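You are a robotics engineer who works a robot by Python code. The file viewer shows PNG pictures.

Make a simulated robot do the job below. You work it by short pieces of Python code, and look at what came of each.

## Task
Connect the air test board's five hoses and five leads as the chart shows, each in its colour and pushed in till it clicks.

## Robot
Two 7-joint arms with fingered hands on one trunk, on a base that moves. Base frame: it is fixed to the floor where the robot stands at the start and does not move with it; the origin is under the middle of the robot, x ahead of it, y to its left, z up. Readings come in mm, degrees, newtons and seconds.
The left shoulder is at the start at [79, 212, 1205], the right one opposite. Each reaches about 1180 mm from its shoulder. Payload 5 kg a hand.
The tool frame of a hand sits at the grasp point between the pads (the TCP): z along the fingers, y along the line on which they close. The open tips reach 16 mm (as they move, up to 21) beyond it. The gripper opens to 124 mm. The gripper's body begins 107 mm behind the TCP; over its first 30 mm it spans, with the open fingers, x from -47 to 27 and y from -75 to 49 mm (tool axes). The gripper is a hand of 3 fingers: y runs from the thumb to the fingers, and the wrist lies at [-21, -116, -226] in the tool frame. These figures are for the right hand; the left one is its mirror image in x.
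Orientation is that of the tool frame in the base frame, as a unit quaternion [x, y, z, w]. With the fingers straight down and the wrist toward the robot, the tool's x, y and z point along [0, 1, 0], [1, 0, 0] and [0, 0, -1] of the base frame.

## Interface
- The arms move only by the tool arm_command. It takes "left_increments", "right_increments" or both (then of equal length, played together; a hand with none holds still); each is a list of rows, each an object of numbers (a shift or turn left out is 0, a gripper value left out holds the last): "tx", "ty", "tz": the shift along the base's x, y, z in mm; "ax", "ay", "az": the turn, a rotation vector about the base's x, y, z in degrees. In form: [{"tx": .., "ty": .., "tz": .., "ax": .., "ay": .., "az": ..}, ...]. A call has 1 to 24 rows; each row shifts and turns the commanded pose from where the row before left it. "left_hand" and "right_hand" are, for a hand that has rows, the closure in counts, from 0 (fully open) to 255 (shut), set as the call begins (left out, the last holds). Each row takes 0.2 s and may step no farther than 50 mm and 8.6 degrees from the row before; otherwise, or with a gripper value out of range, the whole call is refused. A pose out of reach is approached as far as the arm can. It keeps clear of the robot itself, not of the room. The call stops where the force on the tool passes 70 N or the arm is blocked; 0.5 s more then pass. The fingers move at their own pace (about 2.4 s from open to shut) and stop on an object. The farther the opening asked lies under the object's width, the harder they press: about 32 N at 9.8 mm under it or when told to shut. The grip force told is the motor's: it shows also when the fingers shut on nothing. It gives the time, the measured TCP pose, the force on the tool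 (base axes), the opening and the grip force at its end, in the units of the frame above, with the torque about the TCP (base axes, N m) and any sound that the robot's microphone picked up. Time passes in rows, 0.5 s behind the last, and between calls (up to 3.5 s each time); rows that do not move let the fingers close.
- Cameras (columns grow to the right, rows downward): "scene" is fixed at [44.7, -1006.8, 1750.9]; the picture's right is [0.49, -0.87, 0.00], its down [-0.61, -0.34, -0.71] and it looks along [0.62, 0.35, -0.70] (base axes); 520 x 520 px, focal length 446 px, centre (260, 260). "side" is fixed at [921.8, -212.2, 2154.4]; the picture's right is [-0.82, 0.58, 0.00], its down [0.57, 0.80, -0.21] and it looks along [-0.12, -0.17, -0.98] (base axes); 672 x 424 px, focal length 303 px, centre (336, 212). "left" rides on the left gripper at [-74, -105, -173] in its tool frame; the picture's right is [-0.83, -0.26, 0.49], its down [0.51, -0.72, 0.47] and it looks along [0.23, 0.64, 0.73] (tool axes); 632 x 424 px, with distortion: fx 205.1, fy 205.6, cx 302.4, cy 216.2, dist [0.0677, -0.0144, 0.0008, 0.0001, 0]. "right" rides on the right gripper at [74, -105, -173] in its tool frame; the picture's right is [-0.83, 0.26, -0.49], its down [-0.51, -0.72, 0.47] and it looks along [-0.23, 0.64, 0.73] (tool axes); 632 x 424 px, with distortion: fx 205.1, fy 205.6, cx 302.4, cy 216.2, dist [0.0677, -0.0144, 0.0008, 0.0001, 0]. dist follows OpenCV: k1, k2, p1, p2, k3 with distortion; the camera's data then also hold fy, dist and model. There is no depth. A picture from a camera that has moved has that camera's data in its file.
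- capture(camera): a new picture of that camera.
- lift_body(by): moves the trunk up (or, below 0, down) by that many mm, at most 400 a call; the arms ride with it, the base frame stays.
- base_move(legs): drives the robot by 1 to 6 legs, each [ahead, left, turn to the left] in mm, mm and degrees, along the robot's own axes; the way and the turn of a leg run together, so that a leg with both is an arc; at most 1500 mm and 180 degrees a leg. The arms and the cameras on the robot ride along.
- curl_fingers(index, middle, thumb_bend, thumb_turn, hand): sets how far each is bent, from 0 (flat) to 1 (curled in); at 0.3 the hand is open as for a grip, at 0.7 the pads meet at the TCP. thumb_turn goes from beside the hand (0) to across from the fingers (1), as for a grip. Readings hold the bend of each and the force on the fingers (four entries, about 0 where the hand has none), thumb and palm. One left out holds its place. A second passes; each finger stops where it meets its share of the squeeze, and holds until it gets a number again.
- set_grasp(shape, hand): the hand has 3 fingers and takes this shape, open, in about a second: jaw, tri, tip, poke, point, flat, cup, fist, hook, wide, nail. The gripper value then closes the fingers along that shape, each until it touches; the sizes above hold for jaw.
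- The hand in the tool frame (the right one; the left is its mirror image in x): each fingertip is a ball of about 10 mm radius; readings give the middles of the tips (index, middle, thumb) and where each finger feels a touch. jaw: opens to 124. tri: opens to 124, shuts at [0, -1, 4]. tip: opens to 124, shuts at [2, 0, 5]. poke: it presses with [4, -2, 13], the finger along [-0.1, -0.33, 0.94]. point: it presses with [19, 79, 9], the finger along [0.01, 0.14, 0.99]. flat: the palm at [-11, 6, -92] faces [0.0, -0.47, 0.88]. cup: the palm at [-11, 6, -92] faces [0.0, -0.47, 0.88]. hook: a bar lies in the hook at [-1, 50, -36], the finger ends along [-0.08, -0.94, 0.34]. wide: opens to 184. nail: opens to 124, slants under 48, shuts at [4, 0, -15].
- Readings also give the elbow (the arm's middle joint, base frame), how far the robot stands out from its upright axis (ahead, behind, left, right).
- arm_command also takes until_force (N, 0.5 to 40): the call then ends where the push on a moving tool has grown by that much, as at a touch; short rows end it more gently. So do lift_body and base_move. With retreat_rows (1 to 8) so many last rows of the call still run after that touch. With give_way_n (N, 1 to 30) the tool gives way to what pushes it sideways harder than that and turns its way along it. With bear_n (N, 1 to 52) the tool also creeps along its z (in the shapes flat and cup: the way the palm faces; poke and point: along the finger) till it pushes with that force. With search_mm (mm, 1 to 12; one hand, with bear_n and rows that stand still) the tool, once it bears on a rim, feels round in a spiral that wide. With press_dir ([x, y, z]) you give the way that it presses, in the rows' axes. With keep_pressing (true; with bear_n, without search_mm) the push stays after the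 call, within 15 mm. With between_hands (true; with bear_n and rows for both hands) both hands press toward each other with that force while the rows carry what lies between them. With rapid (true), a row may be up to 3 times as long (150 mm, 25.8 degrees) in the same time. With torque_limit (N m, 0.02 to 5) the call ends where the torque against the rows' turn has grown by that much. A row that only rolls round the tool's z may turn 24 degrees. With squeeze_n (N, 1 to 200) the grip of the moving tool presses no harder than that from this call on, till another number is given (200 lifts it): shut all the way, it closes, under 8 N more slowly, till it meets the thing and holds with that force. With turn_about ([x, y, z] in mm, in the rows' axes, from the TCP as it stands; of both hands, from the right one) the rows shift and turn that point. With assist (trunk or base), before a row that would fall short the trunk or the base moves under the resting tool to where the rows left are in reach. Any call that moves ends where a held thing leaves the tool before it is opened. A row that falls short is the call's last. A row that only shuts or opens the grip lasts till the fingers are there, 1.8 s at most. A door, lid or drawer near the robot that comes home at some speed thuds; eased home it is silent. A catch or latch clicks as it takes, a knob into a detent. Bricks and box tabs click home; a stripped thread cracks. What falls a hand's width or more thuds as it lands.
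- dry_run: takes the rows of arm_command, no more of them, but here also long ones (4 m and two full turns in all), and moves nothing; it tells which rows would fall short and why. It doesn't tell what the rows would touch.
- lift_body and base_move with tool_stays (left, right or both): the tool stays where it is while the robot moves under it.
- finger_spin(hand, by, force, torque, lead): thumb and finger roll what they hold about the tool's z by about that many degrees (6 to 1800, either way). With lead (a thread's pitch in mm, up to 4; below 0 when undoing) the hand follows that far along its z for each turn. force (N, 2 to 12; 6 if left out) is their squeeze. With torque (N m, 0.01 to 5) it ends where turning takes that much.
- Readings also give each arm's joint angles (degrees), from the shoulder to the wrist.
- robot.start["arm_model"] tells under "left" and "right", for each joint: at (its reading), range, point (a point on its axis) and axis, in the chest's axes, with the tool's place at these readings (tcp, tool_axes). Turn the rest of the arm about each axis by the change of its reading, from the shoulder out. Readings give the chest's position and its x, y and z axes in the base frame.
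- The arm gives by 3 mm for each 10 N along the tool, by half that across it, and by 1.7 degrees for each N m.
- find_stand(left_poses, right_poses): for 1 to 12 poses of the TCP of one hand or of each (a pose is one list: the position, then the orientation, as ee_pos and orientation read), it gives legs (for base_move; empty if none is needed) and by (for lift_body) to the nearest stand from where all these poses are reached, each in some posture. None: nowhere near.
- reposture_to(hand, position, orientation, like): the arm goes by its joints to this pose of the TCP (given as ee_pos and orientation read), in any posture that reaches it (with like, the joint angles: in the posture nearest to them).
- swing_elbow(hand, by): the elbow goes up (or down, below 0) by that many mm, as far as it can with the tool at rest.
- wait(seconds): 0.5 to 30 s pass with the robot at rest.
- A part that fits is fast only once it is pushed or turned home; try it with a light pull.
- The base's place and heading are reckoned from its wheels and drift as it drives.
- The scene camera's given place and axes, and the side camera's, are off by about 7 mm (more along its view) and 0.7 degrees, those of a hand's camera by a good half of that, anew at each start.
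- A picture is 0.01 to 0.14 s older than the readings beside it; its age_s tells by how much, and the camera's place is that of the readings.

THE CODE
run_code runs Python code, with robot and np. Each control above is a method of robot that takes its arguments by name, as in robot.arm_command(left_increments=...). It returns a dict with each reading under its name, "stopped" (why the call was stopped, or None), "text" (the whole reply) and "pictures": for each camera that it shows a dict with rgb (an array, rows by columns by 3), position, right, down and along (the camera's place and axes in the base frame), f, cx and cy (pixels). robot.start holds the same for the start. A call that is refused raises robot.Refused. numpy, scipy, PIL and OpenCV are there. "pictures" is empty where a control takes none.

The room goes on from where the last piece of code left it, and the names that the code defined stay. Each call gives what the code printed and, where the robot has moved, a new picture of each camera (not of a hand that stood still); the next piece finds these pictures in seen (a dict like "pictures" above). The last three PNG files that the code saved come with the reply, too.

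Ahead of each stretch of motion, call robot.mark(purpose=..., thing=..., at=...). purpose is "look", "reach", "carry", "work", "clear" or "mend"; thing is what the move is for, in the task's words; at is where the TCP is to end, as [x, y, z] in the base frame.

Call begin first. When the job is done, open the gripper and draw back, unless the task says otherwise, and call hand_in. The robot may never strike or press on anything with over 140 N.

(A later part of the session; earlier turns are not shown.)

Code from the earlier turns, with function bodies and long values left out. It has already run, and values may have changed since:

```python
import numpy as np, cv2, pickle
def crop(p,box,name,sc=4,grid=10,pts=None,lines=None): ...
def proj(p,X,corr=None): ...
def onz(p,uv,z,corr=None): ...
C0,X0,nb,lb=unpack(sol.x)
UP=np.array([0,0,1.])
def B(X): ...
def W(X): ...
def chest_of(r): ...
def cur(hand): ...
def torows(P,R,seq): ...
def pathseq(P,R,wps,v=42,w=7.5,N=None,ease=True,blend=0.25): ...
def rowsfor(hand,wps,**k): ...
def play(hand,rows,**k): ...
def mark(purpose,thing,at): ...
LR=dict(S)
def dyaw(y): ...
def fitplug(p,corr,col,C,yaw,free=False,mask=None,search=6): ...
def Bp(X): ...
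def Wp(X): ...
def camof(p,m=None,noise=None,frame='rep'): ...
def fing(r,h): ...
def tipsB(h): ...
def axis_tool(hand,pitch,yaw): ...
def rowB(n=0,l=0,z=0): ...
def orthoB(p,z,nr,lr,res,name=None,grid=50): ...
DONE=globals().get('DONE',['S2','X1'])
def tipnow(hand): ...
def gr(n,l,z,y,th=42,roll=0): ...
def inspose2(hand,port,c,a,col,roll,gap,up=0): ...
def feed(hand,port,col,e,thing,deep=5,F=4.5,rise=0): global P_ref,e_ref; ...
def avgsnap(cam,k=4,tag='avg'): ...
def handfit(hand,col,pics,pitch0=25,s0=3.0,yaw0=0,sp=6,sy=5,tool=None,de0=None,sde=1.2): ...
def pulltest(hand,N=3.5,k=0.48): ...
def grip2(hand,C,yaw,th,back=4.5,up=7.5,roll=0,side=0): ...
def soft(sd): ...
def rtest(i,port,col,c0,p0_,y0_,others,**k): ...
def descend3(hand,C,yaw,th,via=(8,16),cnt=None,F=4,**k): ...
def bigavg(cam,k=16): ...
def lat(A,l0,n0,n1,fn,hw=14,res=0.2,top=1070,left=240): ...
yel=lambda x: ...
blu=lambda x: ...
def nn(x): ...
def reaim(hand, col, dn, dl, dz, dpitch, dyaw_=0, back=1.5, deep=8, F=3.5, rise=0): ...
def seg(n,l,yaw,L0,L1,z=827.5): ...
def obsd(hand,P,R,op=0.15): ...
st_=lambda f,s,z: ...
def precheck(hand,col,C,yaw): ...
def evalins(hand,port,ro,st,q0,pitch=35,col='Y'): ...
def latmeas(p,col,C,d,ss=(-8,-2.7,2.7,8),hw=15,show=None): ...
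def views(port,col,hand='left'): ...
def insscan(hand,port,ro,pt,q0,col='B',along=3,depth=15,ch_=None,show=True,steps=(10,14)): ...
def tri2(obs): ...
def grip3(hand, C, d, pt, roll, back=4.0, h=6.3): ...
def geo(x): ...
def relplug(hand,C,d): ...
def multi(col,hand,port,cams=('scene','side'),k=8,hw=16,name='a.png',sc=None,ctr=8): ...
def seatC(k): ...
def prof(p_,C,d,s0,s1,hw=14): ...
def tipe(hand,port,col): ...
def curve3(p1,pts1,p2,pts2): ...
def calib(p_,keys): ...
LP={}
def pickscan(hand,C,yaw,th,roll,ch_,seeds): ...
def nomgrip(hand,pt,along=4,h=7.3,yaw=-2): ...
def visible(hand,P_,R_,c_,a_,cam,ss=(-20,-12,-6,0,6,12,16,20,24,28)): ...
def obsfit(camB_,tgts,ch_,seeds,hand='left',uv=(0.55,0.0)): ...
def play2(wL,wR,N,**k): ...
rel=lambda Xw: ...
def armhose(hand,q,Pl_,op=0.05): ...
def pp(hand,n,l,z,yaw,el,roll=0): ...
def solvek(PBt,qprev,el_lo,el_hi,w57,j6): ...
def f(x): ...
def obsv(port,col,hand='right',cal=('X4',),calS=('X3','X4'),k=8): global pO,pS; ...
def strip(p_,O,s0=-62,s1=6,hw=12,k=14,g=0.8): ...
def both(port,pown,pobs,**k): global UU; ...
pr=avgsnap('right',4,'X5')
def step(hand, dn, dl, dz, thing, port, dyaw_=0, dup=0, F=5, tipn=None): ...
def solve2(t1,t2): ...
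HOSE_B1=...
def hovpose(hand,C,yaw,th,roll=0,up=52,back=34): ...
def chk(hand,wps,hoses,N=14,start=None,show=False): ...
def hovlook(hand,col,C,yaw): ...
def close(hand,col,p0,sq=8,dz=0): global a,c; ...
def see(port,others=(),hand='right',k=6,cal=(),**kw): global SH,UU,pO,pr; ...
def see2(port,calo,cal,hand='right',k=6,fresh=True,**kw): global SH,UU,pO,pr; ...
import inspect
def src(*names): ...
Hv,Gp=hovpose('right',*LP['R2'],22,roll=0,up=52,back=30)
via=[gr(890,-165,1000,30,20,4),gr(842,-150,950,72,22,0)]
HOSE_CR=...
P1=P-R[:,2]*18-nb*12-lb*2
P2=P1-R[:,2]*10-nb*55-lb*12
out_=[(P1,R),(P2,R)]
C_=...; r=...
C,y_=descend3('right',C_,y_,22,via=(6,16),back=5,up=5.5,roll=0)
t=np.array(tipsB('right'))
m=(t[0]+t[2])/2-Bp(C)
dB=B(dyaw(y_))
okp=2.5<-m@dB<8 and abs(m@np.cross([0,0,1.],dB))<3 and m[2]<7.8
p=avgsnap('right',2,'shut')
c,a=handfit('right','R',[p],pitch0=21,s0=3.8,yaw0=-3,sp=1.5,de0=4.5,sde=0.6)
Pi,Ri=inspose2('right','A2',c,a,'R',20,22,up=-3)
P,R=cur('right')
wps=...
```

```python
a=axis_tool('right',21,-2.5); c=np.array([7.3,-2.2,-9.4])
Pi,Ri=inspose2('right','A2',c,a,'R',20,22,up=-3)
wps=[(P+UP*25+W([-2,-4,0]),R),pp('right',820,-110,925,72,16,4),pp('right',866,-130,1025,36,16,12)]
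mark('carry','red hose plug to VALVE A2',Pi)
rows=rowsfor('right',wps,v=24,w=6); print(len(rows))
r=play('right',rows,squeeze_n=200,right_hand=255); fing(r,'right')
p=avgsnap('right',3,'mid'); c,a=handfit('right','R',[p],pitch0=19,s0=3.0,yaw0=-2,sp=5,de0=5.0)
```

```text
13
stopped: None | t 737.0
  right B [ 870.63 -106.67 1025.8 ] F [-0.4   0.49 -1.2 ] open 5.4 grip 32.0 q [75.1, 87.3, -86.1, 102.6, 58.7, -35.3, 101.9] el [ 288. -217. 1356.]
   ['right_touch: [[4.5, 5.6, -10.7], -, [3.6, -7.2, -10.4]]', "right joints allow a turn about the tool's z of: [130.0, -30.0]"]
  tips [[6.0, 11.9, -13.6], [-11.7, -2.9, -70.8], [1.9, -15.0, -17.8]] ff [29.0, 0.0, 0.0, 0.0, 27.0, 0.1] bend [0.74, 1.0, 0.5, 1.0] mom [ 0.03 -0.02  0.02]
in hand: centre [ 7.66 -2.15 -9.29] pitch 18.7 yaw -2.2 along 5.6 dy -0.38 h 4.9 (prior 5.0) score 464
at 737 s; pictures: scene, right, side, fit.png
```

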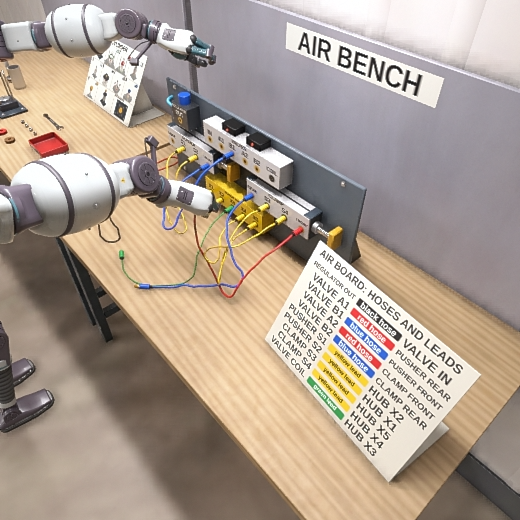

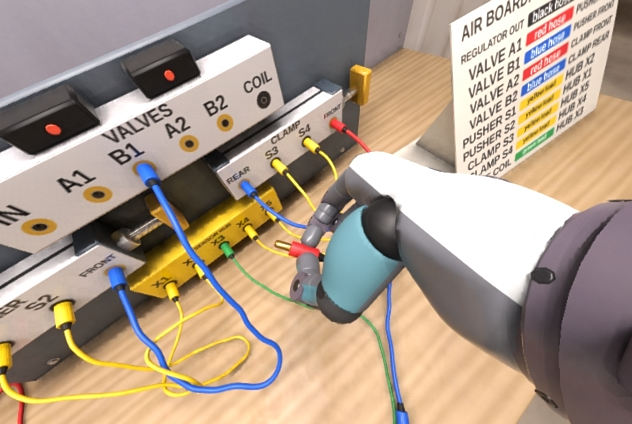

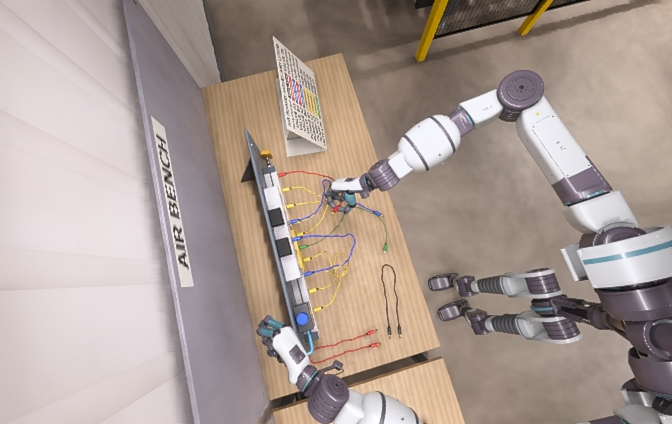

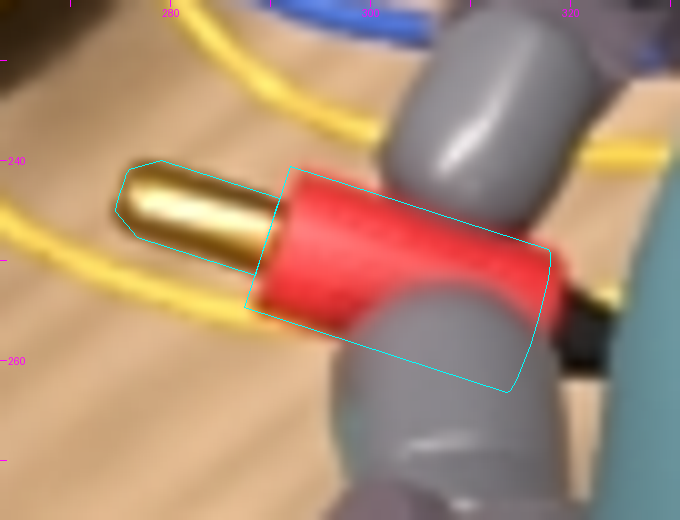

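```python
Pi,Ri=inspose2('right','A2',c,a,'R',20,20,up=-3)
wps=[pp('right',945,-120,1070,8,5,18),(Pi,Ri)]
o=chk('right',wps,[HOSE_B1],N=8)
r=play('right',rowsfor('right',wps,v=24,w=6)); fing(r,'right')
see2('A2',('B1','CR'),('B1',))
c,a=handfit('right','R',[pr],pitch0=17,s0=3.3,yaw0=-2,sp=5,de0=5.0); print(tipe('right','A2','R'))
```

```text
worst ((41, 'valves', 'thumb'), array([ 997., -108., 1072.]), array([ 87.,  61., -81.,  79.,  64., -84., 120.]), np.float64(0.0), array([ 489., -165., 1329.]))
  end ((41, 'valves', 'thumb'), array([ 997., -108., 1072.]), array([ 87.,  61., -81.,  79.,  64., -84., 120.]), np.float64(0.0), array([ 489., -165., 1329.])) max err 0.0
  hoses [(26, 'thumb')] margin 31 camarm (-100, 39) every row is in reach
stopped: None | t 739.2
  right B [1003.04  -84.52 1071.8 ] F [-0.36  0.4  -1.3 ] open 5.5 grip 32.5 q [86.3, 60.7, -80.5, 78.6, 63.4, -83.7, 119.5] el [ 494. -142. 1330.]
   ['right_touch: [[2.5, 5.3, -10.1], -, [4.4, -8.1, -10.5]]', "right joints allow a turn about the tool's z of: [90.0, -80.0]"]
  tips [[6.0, 11.9, -13.6], [-11.7, -2.9, -70.8], [1.9, -15.0, -17.8]] ff [30.1, 0.0, 0.0, 0.0, 27.2, 0.0] bend [0.74, 1.0, 0.5, 1.0] mom [-0.03 -0.03  0.  ]
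  cal right {'B1': [-0.1, 0.0, 0.0, 0.2], 'CR': [-0.7, -0.2, 0.5, 0.6]}
   offset 0.34 [ 0.98 -0.19]
  cal left {'B1': [-0.8, -0.6, -0.2, 0.6]}
   offset 0.22 [-0.32  0.95]
in hand: centre [ 7.52 -2.05 -9.76] pitch 18.3 yaw -1.4 along 5.3 dy -0.37 h 4.5 (prior 5.0) score 381
(array([-19.31,  -0.07,   0.23]), array([-0.9 , -2.91]))
at 740 s; pictures: scene, right, side, a.png, fit.png
```

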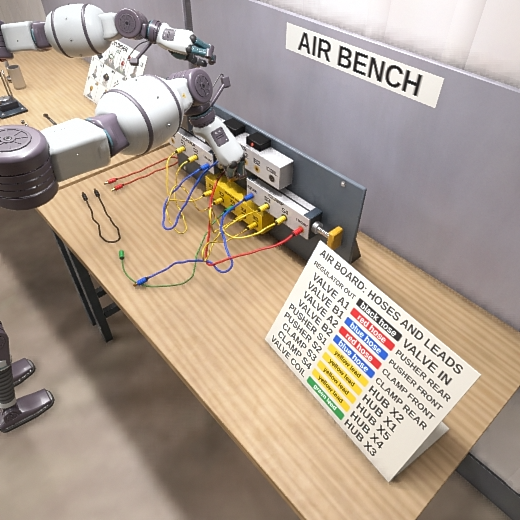

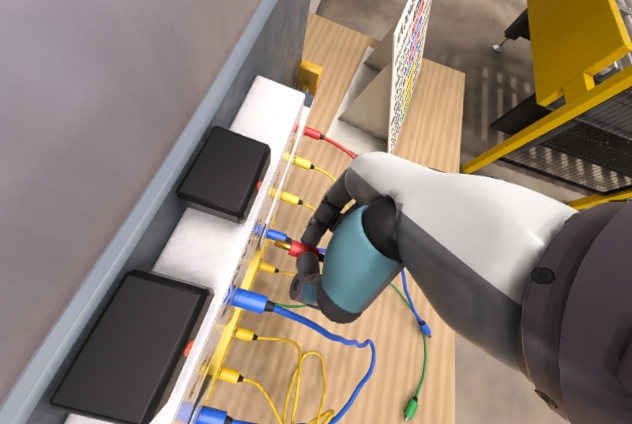

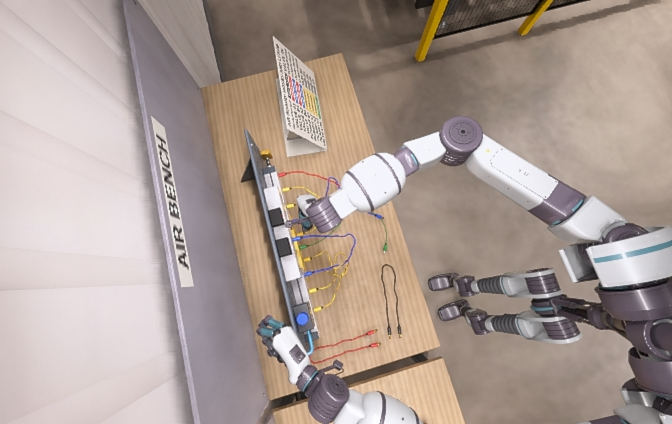

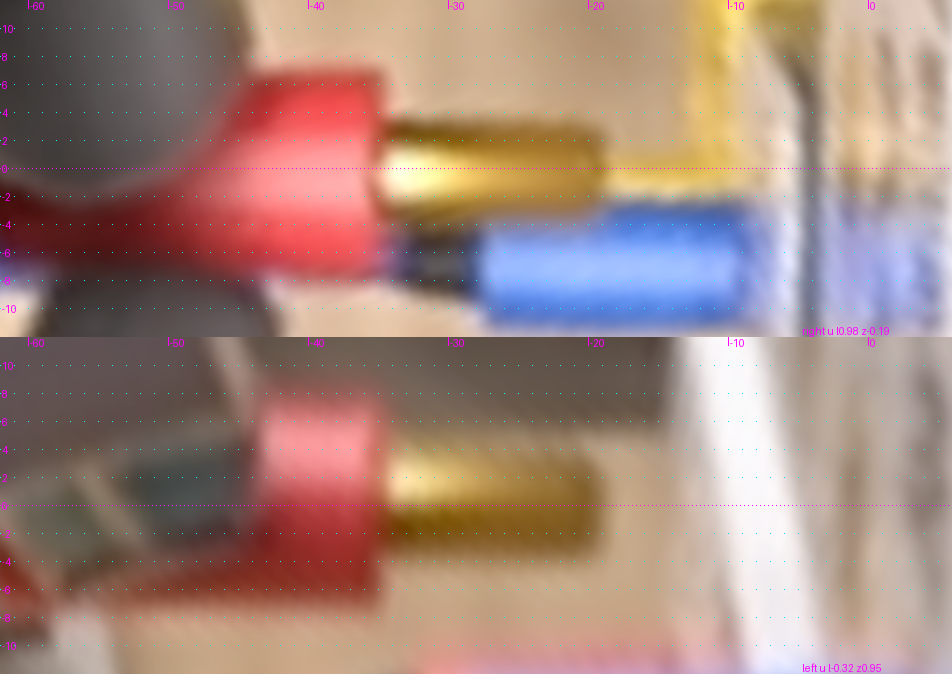

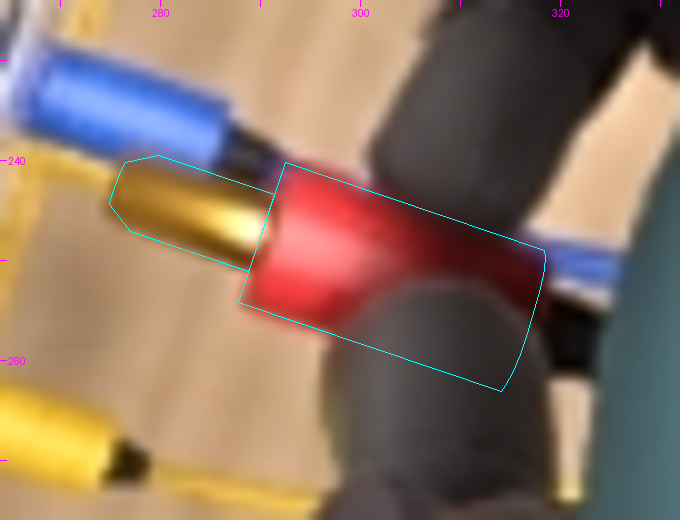

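```python
r=feed('right','A2','R',np.array([-19.0,-0.2,0.3]),'red hose plug into VALVE A2',deep=6.5,F=3.6)
see2('A2',('B1',),('B1',))
```

```text
stopped: stopped in row 10 (right hand): the force on the tool changed by as much as was asked; the commanded pose now lies on the row's line, as far along as the tool got | t 742.1
  right B [1024.37  -83.85 1071.7 ] F [-0.64  0.29 -0.9 ] open 5.4 grip 32.1 q [86.4, 58.0, -80.1, 74.3, 62.9, -83.3, 117.8] el [ 514. -129. 1323.]
   ['right_touch: [[2.8, 4.8, -9.6], -, [3.5, -7.3, -10.8]]', "right joints allow a turn about the tool's z of: [70.0, -80.0]", "stopped in row 10 (right hand): the force on the tool changed by as much as was asked; the commanded pose now lies on the row's line, as far along as the tool got"]
  tip at [2.34 0.47 0.2 ]
  cal right {'B1': [0.6, 0.5, 0.3, 0.3]}
   offset 0.34 [ 0.98 -0.19]
  cal left {'B1': [-0.1, 0.2, 0.5, 1.1]}
   offset 0.82 [-0.32  0.95]
at 742 s; pictures: scene, right, side, a.png
```

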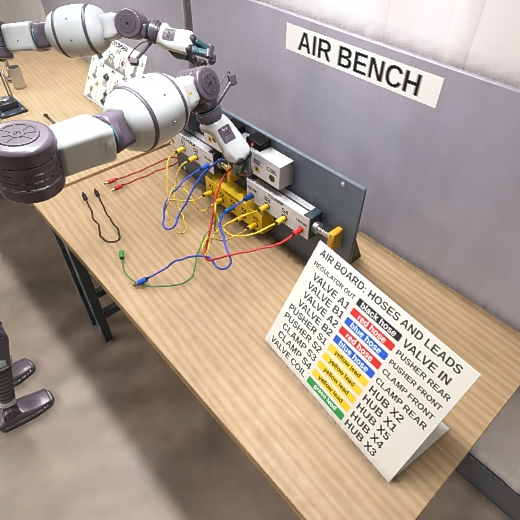

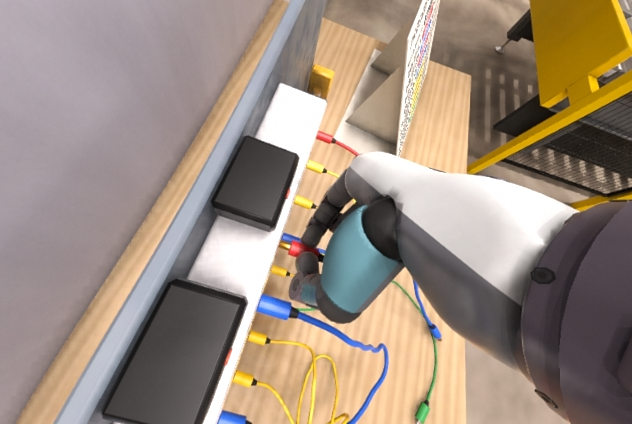

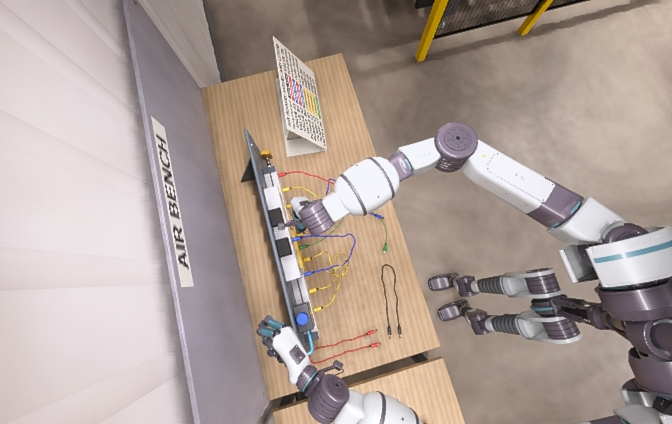

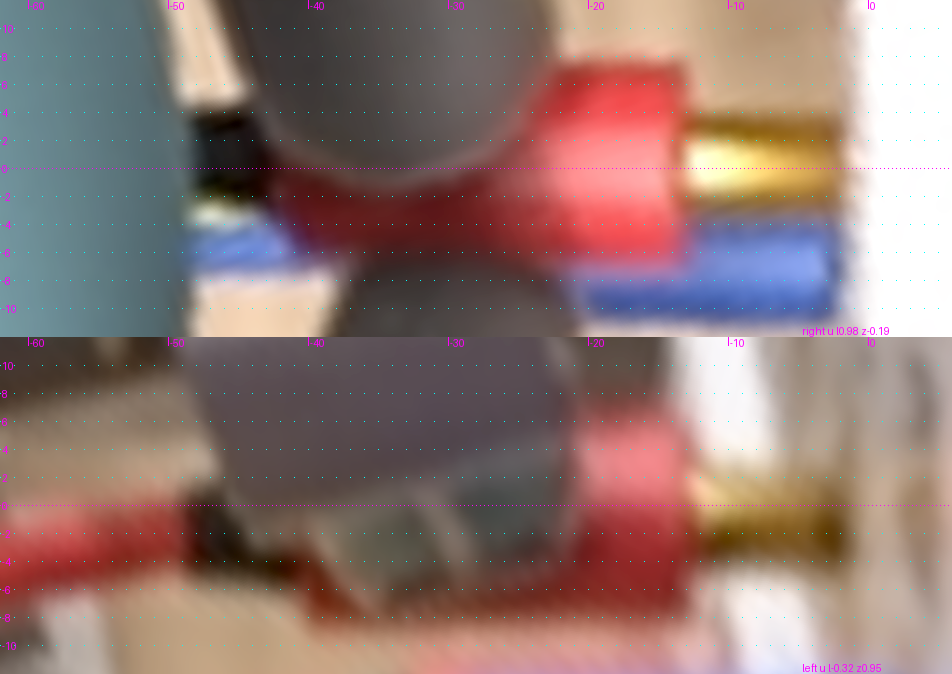

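```python
n_=17; rows=[rowB(1.2,2.4/8,0.8/8)]*8+[rowB(1.2)]*(n_-8)
r=play('right',rows,until_force=21); print(tipnow('right'), 'snap' in r['text']); fing(r,'right')
see2('A2',(),('B1',))
```

```text
stopped: None | t 745.9
  right B [1036.93  -84.57 1072.3 ] F [-17.01  -1.93  -1.7 ] open 5.1 grip 31.6 q [86.5, 55.9, -79.6, 71.0, 62.7, -83.3, 116.7] el [ 527. -120. 1327.]
   ['right_touch: [[3.0, 5.3, -9.6], -, [3.9, -8.5, -11.5]]', "right joints allow a turn about the tool's z of: [60.0, -80.0]", 'heard: snap']
[14.9  -0.24  0.8 ] True
  tips [[6.0, 11.9, -13.6], [-11.7, -2.9, -70.8], [1.7, -14.3, -16.9]] ff [32.5, 0.1, 0.0, 0.0, 27.5, 0.0] bend [0.74, 1.0, 0.5, 1.0] mom [ 0.06 -0.19 -0.02]
   offset 0.00 [ 0.98 -0.19]
  cal left {'B1': [0.7, 1.0, 1.7, 2.0]}
   offset 1.87 [-0.32  0.95]
at 746 s; pictures: scene, right, side, a.png
```

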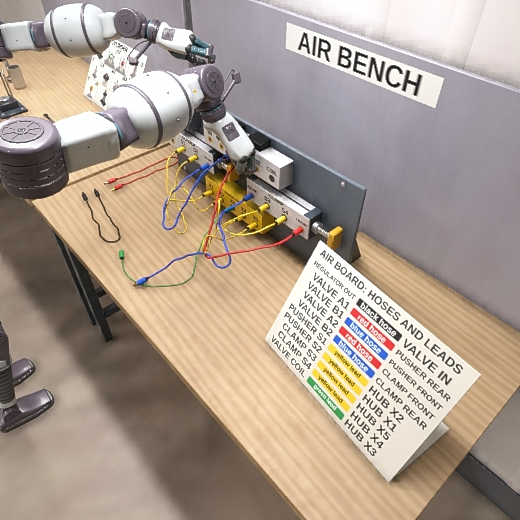

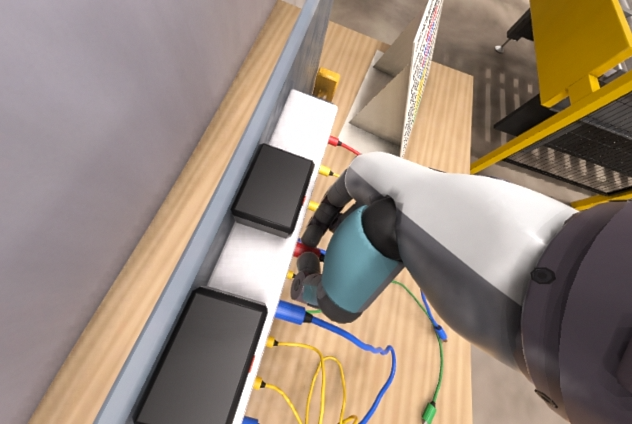

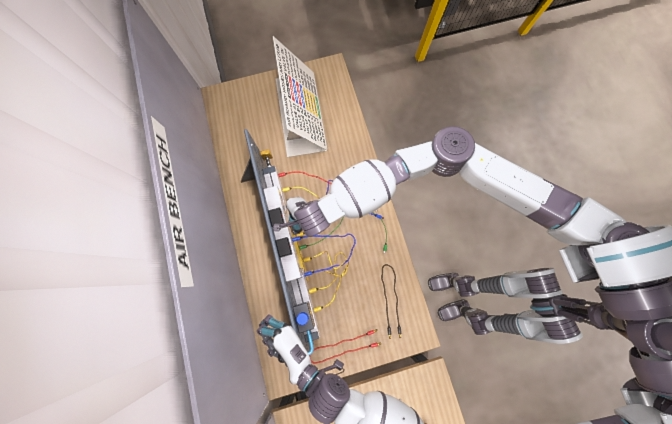

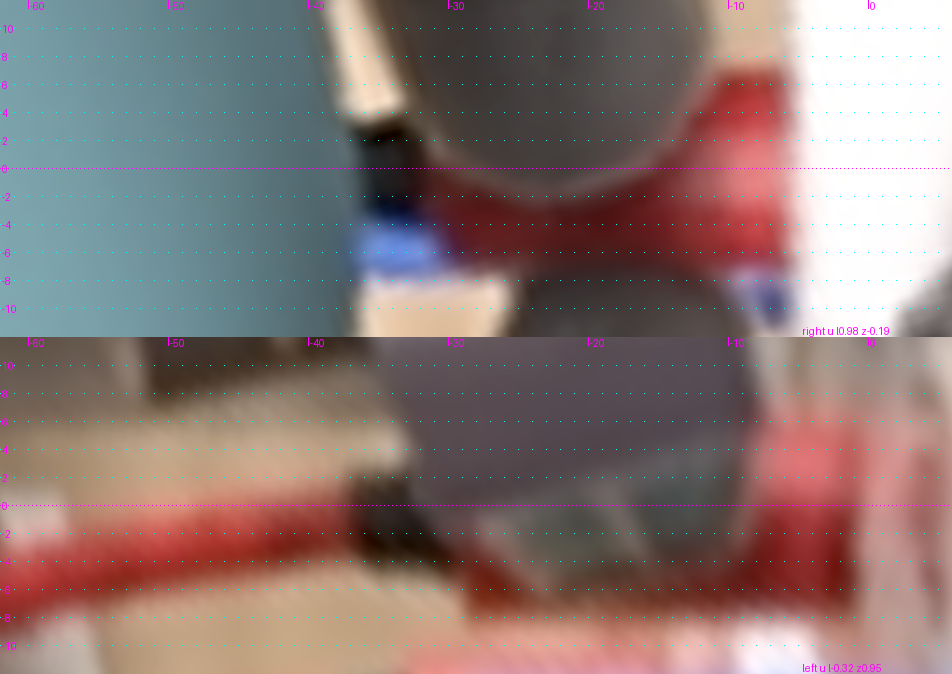

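```python
ok=pulltest('right',k=0.5)
if ok: DONE.append('A2')
ps=avgsnap('scene',8,'s'); prr=avgsnap('right',3,'r'); pside=avgsnap('side',6,'sd')
orthoB(ps,827,(600,1000),(-350,150),0.6,'a.png')
orthoB(prr,827,(620,900),(-250,100),0.45,'b.png')
crop(ps,(100,130,330,330),'c.png',4)
```

```text
stopped: None | t 748.0
  right B [1035.17  -83.31 1071.9 ] F [ 4.38 -3.69 -0.8 ] open 5.1 grip 31.5 q [86.4, 56.6, -79.4, 72.2, 62.6, -83.4, 117.1] el [ 523. -119. 1324.]
   ['right_touch: [[2.5, 5.5, -9.4], -, [4.3, -7.8, -10.8]]', "right joints allow a turn about the tool's z of: [70.0, -80.0]"]
  PULL held 4.384116755941919
at 748 s; pictures: scene, left, side, a.png, b.png, c.png
```

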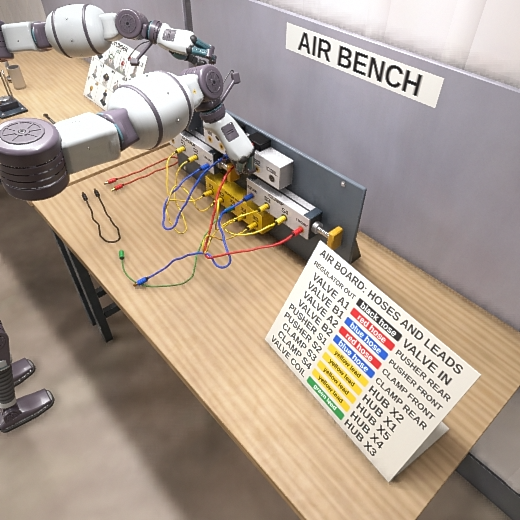

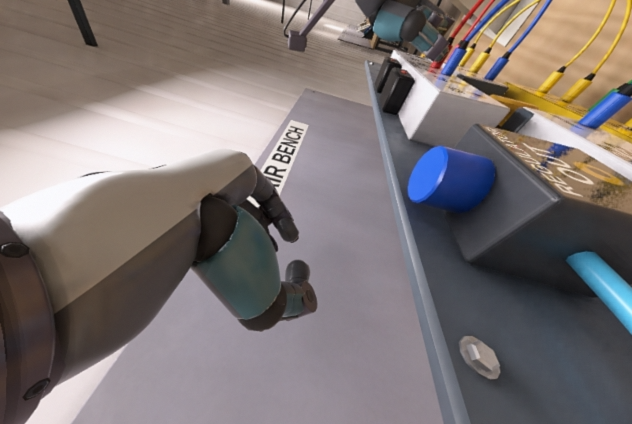

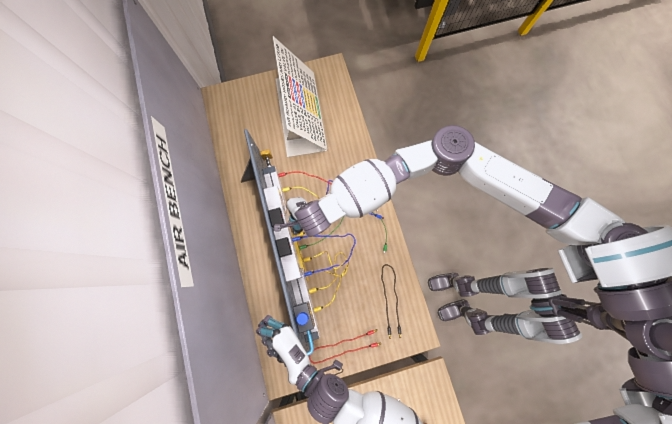

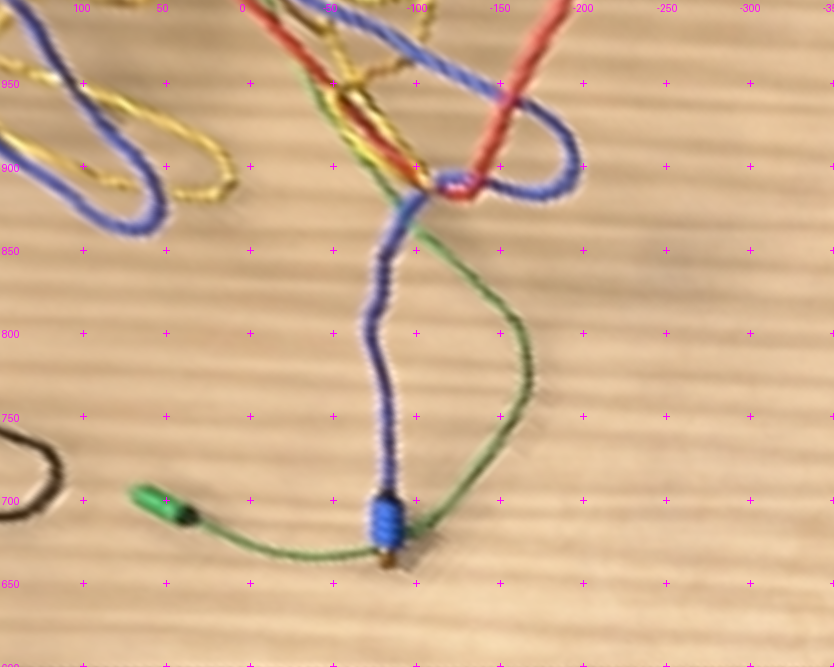

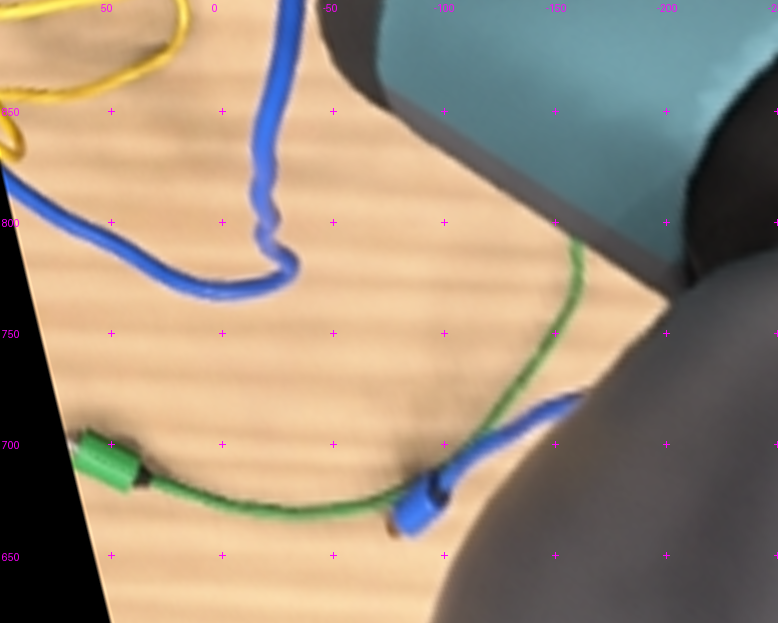

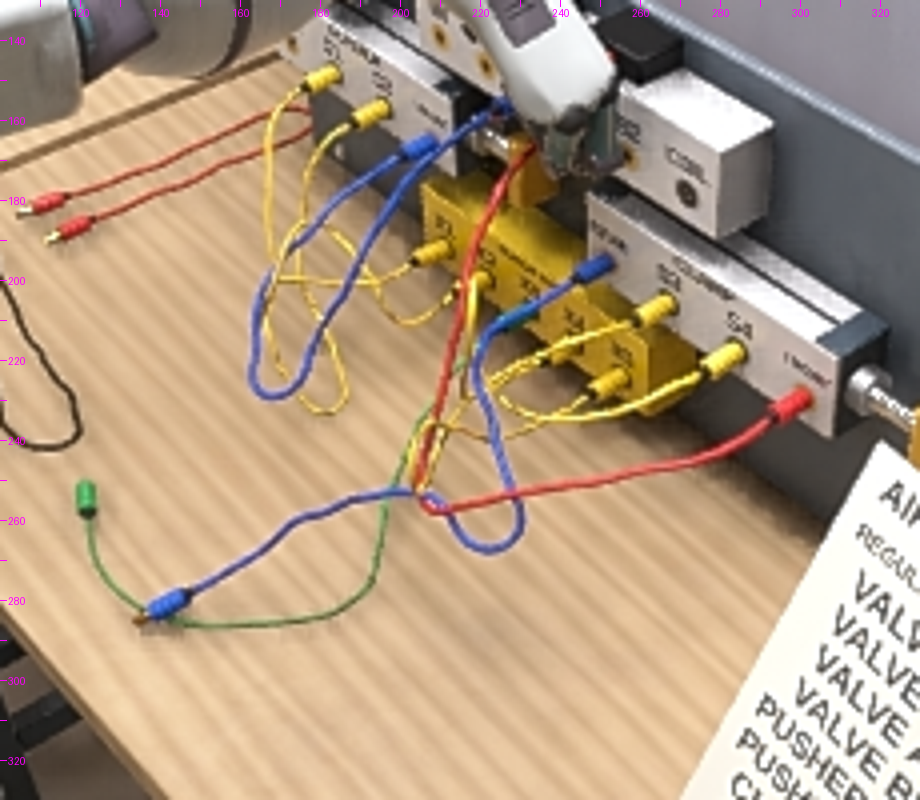

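```python
crop(prr,(405,280,465,360),'a.png',10); crop(ps,(125,265,165,295),'b.png',16); crop(pside,(300,160,400,260),'c.png',8)
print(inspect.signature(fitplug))
```

```text
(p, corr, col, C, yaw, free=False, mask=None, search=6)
at 748 s; pictures: a.png, b.png, c.png
```

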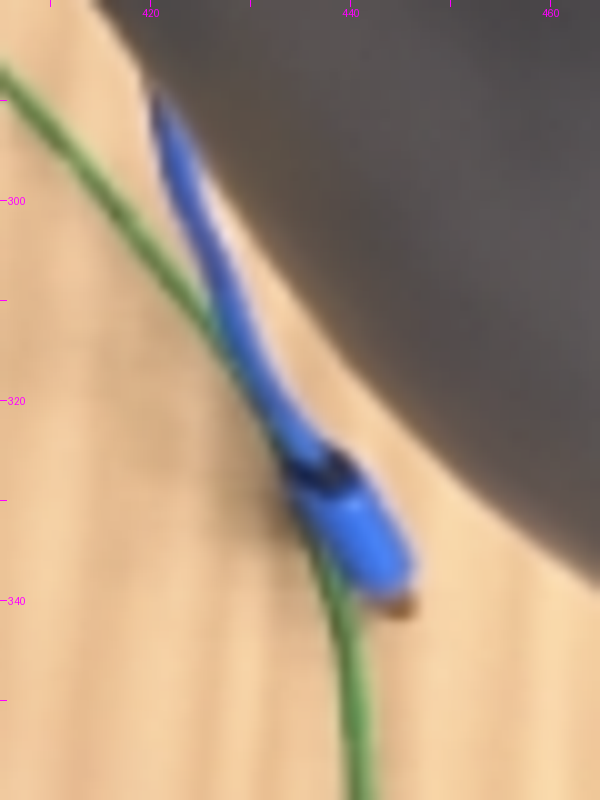

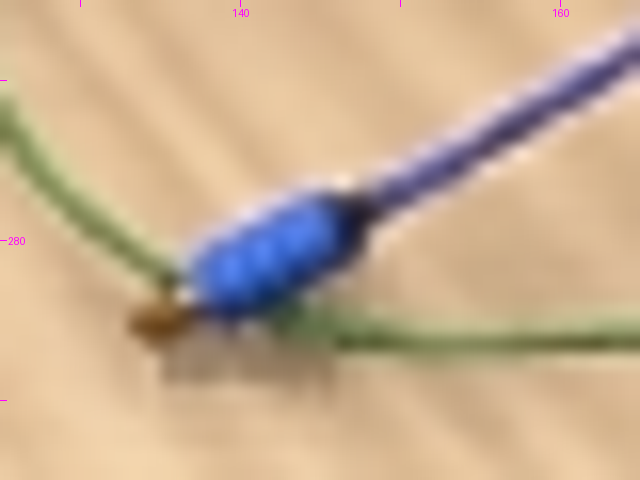

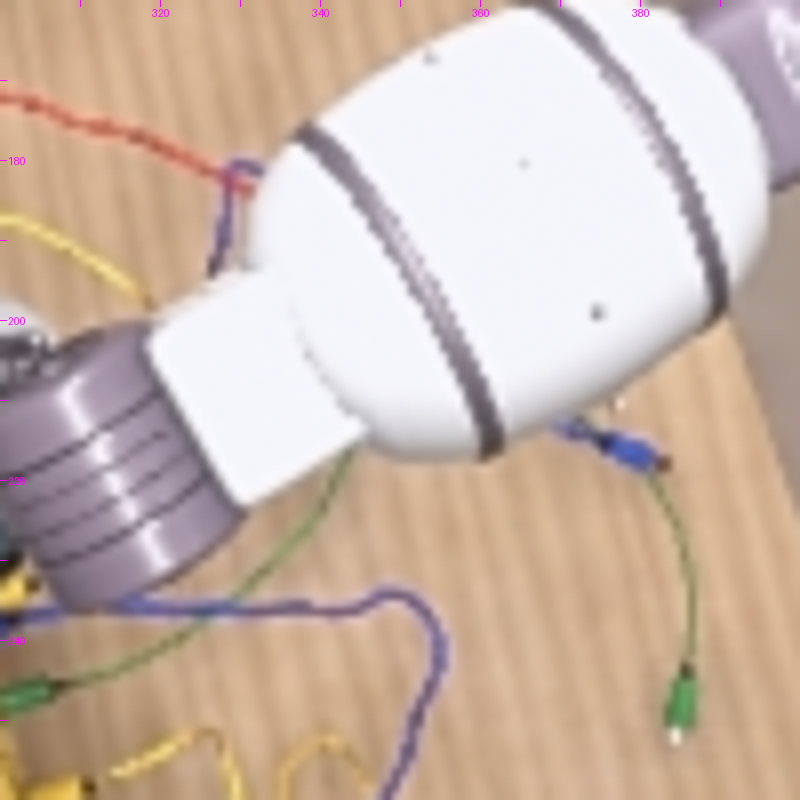

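```python
qs,qr,qd=camof(ps),camof(prr),camof(pside)
tip=tri2([(qs,(133.3,285.7)),(qr,(445.3,340.8)),(qd,(383.5,218.0))]); tail=tri2([(qs,(148.3,278.0)),(qr,(436.3,326.0)),(qd,(374.3,214.3))]); cen=tri2([(qs,(141.6,280.8)),(qr,(440.8,333.6)),(qd,(379,216.3))])
print(tip,tail,cen); d=tip[0]-tail[0]; print(np.linalg.norm(d),np.degrees(np.arctan2(d[1],d[0])),np.degrees(np.arcsin(d[2]/np.linalg.norm(d))))
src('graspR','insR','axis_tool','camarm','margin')
print(np.round(LR['right_joint angles']))
```

```text
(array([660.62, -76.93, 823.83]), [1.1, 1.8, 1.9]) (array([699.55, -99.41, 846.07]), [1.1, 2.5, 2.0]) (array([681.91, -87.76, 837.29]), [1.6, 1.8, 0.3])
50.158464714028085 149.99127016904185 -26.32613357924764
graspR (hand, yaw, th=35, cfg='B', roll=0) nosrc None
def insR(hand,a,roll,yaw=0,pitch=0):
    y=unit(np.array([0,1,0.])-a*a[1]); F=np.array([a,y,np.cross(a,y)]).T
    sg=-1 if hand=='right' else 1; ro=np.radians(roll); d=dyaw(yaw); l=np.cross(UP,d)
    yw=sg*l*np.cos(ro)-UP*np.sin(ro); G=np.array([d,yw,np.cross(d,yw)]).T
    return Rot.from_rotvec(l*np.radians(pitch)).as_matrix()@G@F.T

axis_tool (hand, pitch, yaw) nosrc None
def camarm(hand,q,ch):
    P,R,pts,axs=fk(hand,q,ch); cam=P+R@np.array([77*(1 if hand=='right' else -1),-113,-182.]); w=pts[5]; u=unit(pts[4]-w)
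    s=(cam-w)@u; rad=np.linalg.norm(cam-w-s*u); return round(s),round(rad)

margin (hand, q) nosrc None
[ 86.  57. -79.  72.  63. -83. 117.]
at 748 s; pictures: none, as the robot has not moved
```

```python
ch=chest_of(LR)
CB=Wp([682,-88,837.3]); yB=148
print([ (j['range']) for j in robot.start['arm_model']['right']['joints']] if 'joints' in robot.start['arm_model']['right'] else robot.start['arm_model']['right'].keys())
P,R=cur('right')
P1=P-R[:,2]*18-nb*14-lb*1; P2=P1-R[:,2]*10-nb*55-lb*10
out_=[(P1,R),(P2,R)]
HOSE_A2=np.array([[1050,-110,1081],[1000,-110,1076],[950,-118,1045],[890,-150,980],[840,-200,915],[900,-280,935],[1000,-338,975],[1050,-340,981]],float)
for th in (-6,0):
  for ro in (0,):
    Pg,Rg=grip2('right',CB,yB,th,back=2.4,up=6.3,roll=ro); Hv=(Pg+UP*50-dyaw(yB)*16,Rg)
    via=[gr(860,-125,1090,30,18,12),gr(760,-110,1010,85,8,2),gr(705,-98,930,132,th+2,0)]
    print(th,ro); o=chk('right',out_+via+[Hv,(Pg,Rg)],[HOSE_B1,HOSE_A2],N=22,show=(th==-6))
```

```text
dict_keys(['at', 'range', 'point', 'axis', 'slides', 'tcp', 'tool_axes'])
-6 0
  worst ((47, 'valves', 'thumb'), array([ 991., -117., 1091.]), array([ 87.,  62., -79.,  80.,  63., -85., 118.]), np.float64(0.0), array([ 482., -170., 1333.]))
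  end ((81, 'table', 'palm'), array([690., -90., 829.]), array([ 67.,  86., -98.,  97., 130., -28., -85.]), np.float64(0.0), array([ 287., -239., 1336.])) max err 0.0
  hoses [(49, 'thumb'), (26, 'index')] margin 30 camarm (15, 107) every row is in reach
    (47, 'valves', 'thumb') [ 991. -117. 1091.] [ 87.  62. -79.  80.  63. -85. 118.] [ 482. -170. 1333.] [(49, 'thumb'), (26, 'index')]
    (91, 'valves', 'index') [ 948. -125. 1096.] [ 86.  68. -79.  88.  64. -84. 118.] [ 438. -195. 1339.] [(65, 'thumb'), (44, 'index')]
    (111, 'valves', 'index') [ 922. -126. 1095.] [ 85.  72. -79.  93.  63. -80. 112.] [ 406. -209. 1343.] [(78, 'thumb'), (54, 'index')]
    (127, 'valves', 'index') [ 900. -125. 1093.] [ 84.  76. -79.  97.  62. -76. 106.] [ 376. -220. 1347.] [(95, 'thumb'), (67, 'index')]
    (141, 'valves', 'index') [ 878. -125. 1091.] [ 83.  80. -80. 101.  62. -71. 100.] [ 347. -229. 1352.] [(107, 'thumb'), (75, 'index')]
    (154, 'valves', 'index') [ 858. -124. 1087.] [ 82.  83. -80. 104.  62. -67.  93.] [ 322. -235. 1357.] [(119, 'thumb'), (84, 'index')]
    (162, 'valves', 'index') [ 843. -122. 1077.] [ 81.  85. -81. 106.  62. -62.  86.] [ 304. -238. 1360.] [(116, 'index'), (80, 'index')]
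    (170, 'valves', 'index') [ 829. -120. 1066.] [ 80.  87. -82. 107.  62. -57.  79.] [ 290. -240. 1363.] [(120, 'index'), (80, 'index')]
    (178, 'valves', 'index') [ 815. -118. 1054.] [ 79.  89. -83. 108.  63. -52.  71.] [ 276. -242. 1365.] [(122, 'index'), (82, 'index')]
    (188, 'valves', 'index') [ 802. -116. 1043.] [ 78.  90. -84. 109.  65. -48.  62.] [ 264. -243. 1368.] [(112, 'index'), (83, 'index')]
    (199, 'valves', 'index') [ 788. -114. 1032.] [ 77.  91. -85. 109.  67. -44.  53.] [ 254. -243. 1371.] [(110, 'index'), (82, 'index')]
    (211, 'valves', 'index') [ 774. -112. 1021.] [ 77.  92. -86. 110.  70. -40.  43.] [ 245. -244. 1373.] [(104, 'index'), (90, 'index')]
    (223, 'valves', 'index') [ 761. -110. 1010.] [ 76.  93. -87. 110.  73. -37.  32.] [ 238. -244. 1375.] [(107, 'index'), (95, 'index')]
    (235, 'clamp', 'index') [ 751. -108.  997.] [ 75.  94. -88. 109.  78. -34.  20.] [ 235. -244. 1376.] [(111, 'index'), (98, 'index')]
    (235, 'table', 'palm') [ 742. -106.  984.] [ 74.  94. -89. 109.  84. -31.   7.] [ 234. -244. 1376.] [(102, 'index'), (110, 'index')]
    (222, 'table', 'palm') [ 733. -104.  970.] [ 73.  94. -89. 108.  90. -29.  -7.] [ 234. -244. 1375.] [(101, 'index'), (115, 'index')]
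    (209, 'table', 'palm') [ 724. -102.  957.] [ 72.  94. -91. 107.  97. -29. -21.] [ 235. -244. 1374.] [(99, 'index'), (127, 'middle')]
    (196, 'table', 'palm') [ 715. -100.  944.] [ 72.  93. -92. 107. 104. -29. -35.] [ 237. -244. 1372.] [(94, 'index'), (140, 'middle')]
    (181, 'table', 'palm') [707. -98. 929.] [ 72.  93. -93. 106. 110. -29. -49.] [ 241. -244. 1369.] [(99, 'index'), (143, 'middle')]
    (158, 'table', 'palm') [704. -98. 906.] [ 71.  91. -95. 103. 118. -31. -64.] [ 255. -243. 1361.] [(99, 'index'), (151, 'middle')]
    (124, 'table', 'palm') [701. -97. 872.] [ 70.  88. -96.  99. 126. -32. -78.] [ 273. -241. 1349.] [(90, 'index'), (147, 'middle')]
    (81, 'table', 'palm') [690. -90. 829.] [ 67.  86. -98.  97. 130. -28. -85.] [ 287. -239. 1336.] [(102, 'palm'), (154, 'palm')]
0 0
  worst ((47, 'valves', 'thumb'), array([ 991., -117., 1091.]), array([ 87.,  62., -79.,  80.,  63., -85., 118.]), np.float64(0.0), array([ 482., -170., 1333.]))
  end ((81, 'table', 'palm'), array([689., -90., 829.]), array([ 67.,  84., -97.,  94., 132., -35., -83.]), np.float64(0.0), array([ 300., -237., 1329.])) max err 0.0
  hoses [(49, 'thumb'), (26, 'index')] margin 30 camarm (28, 104) every row is in reach
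at 748 s; pictures: scene, side
```

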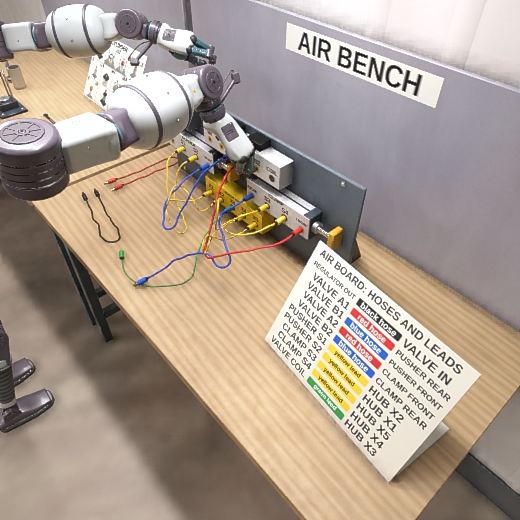

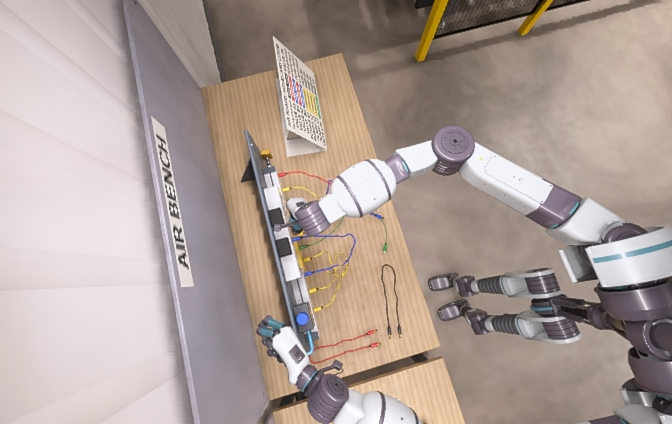

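```python
th=-6; Pg,Rg=grip2('right',CB,yB,th,back=2.4,up=6.3,roll=0); Hv=(Pg+UP*48-dyaw(yB)*22,Rg)
via=[gr(860,-125,1090,30,18,12),gr(760,-110,1010,85,8,2),gr(712,-102,930,132,th+2,0)]
mark('clear','red hose in VALVE A2',P2)
r=play('right',[rowB(1.5,-1),rowB(0)]+torows(P,R,pathseq(P,R,out_,v=16)),right_hand=218,until_force=12)
if not r['stopped']:
    mark('reach','blue hose plug (for VALVE B2)',Pg)
    rows=rowsfor('right',via+[Hv],v=40,w=8); print(len(rows))
    r=play('right',rows,right_hand=204)
    ph=avgsnap('right',3,'hover'); u=proj(camof(ph),CB); crop(ph,(int(u[0])-45,int(u[1])-40,int(u[0])+45,int(u[1])+40),'a.png',9)
```

```text
stopped: None | t 752.2
  right B [ 957.93 -102.92 1098.  ] F [-0.35 -0.77  0.  ] open 18.8 grip 0.1 q [86.7, 66.8, -79.1, 85.8, 64.2, -85.9, 119.9] el [ 452. -167. 1340.]
   ["right joints allow a turn about the tool's z of: [80.0, -80.0]"]
22
stopped: None | t 756.9
  right B [715.01 -80.28 876.2 ] F [-0.02 -0.22  0.1 ] open 24.5 grip 0.1 q [63.2, 87.7, -88.4, 97.8, 126.1, -33.5, -79.5] el [ 278. -215. 1344.]
   ["right joints allow a turn about the tool's z of: [20.0, -150.0]"]
at 757 s; pictures: scene, right, side, a.png
```

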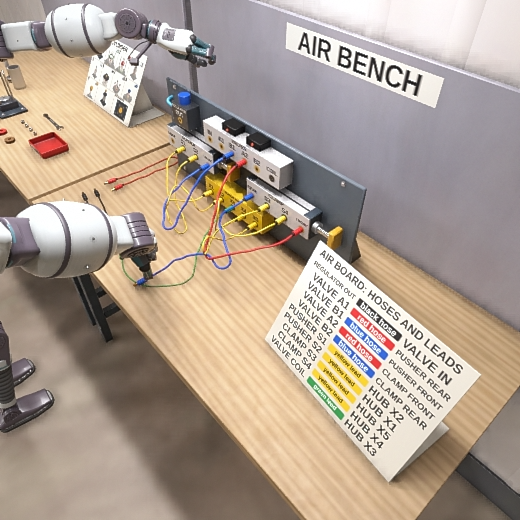

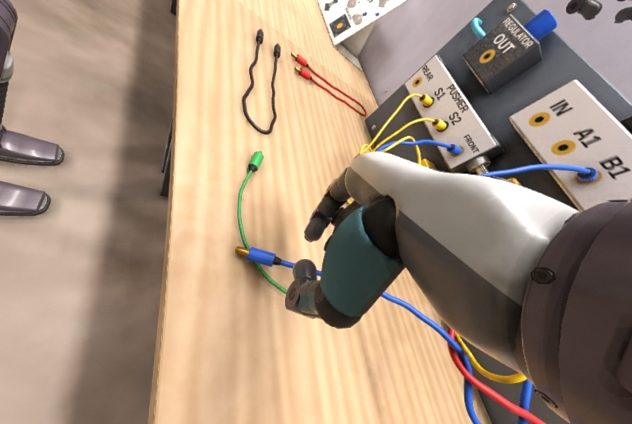

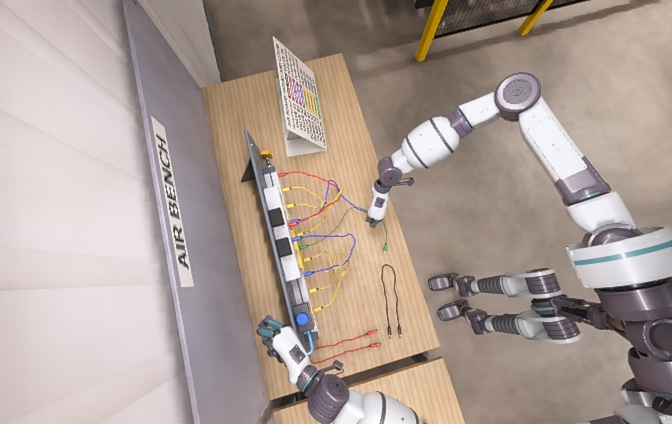

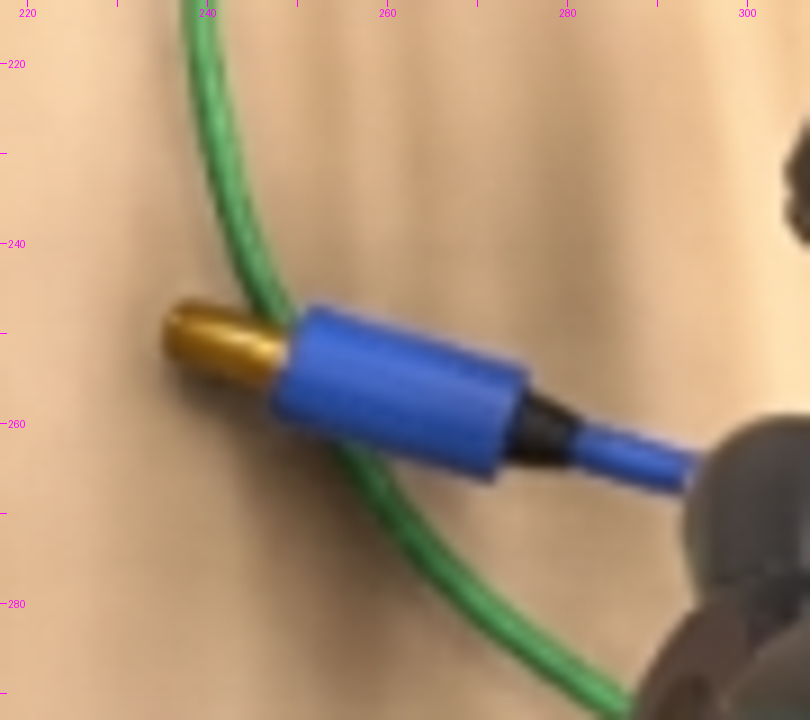

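```python
qh=camof(ph); ps2=avgsnap('scene',6,'s'); crop(ps2,(125,265,165,295),'b.png',16)
tipH=Bp(onz(qh,(236.0,249.7),823.8)); print('tip on bench',tipH)
for nm_,h_,r_,s_ in (('tip',(235.8,249.7),(445.3,340.8),(133.3,285.7)),('cen',(261.5,256.7),(440.8,333.6),(141.6,280.8)),('boot',(281.3,262.3),(436.0,325.6),(148.6,277.9))):
    print(nm_,tri2([(qh,h_),(qr,r_)]),tri2([(qh,h_),(qs,s_)]))
```

```text
tip on bench [658.16 -79.21 823.8 ]
tip (array([658.07, -77.66, 822.92]), [1.3, 1.3]) (array([658.63, -79.24, 824.54]), [0.9, 0.9])
cen (array([680.61, -88.96, 836.88]), [2.4, 2.4]) (array([681.  , -91.55, 838.68]), [0.9, 0.9])
boot (array([699.04, -99.37, 846.37]), [1.5, 1.5]) (array([ 699.87, -100.62,  845.53]), [0.1, 0.1])
at 757 s; pictures: b.png
```

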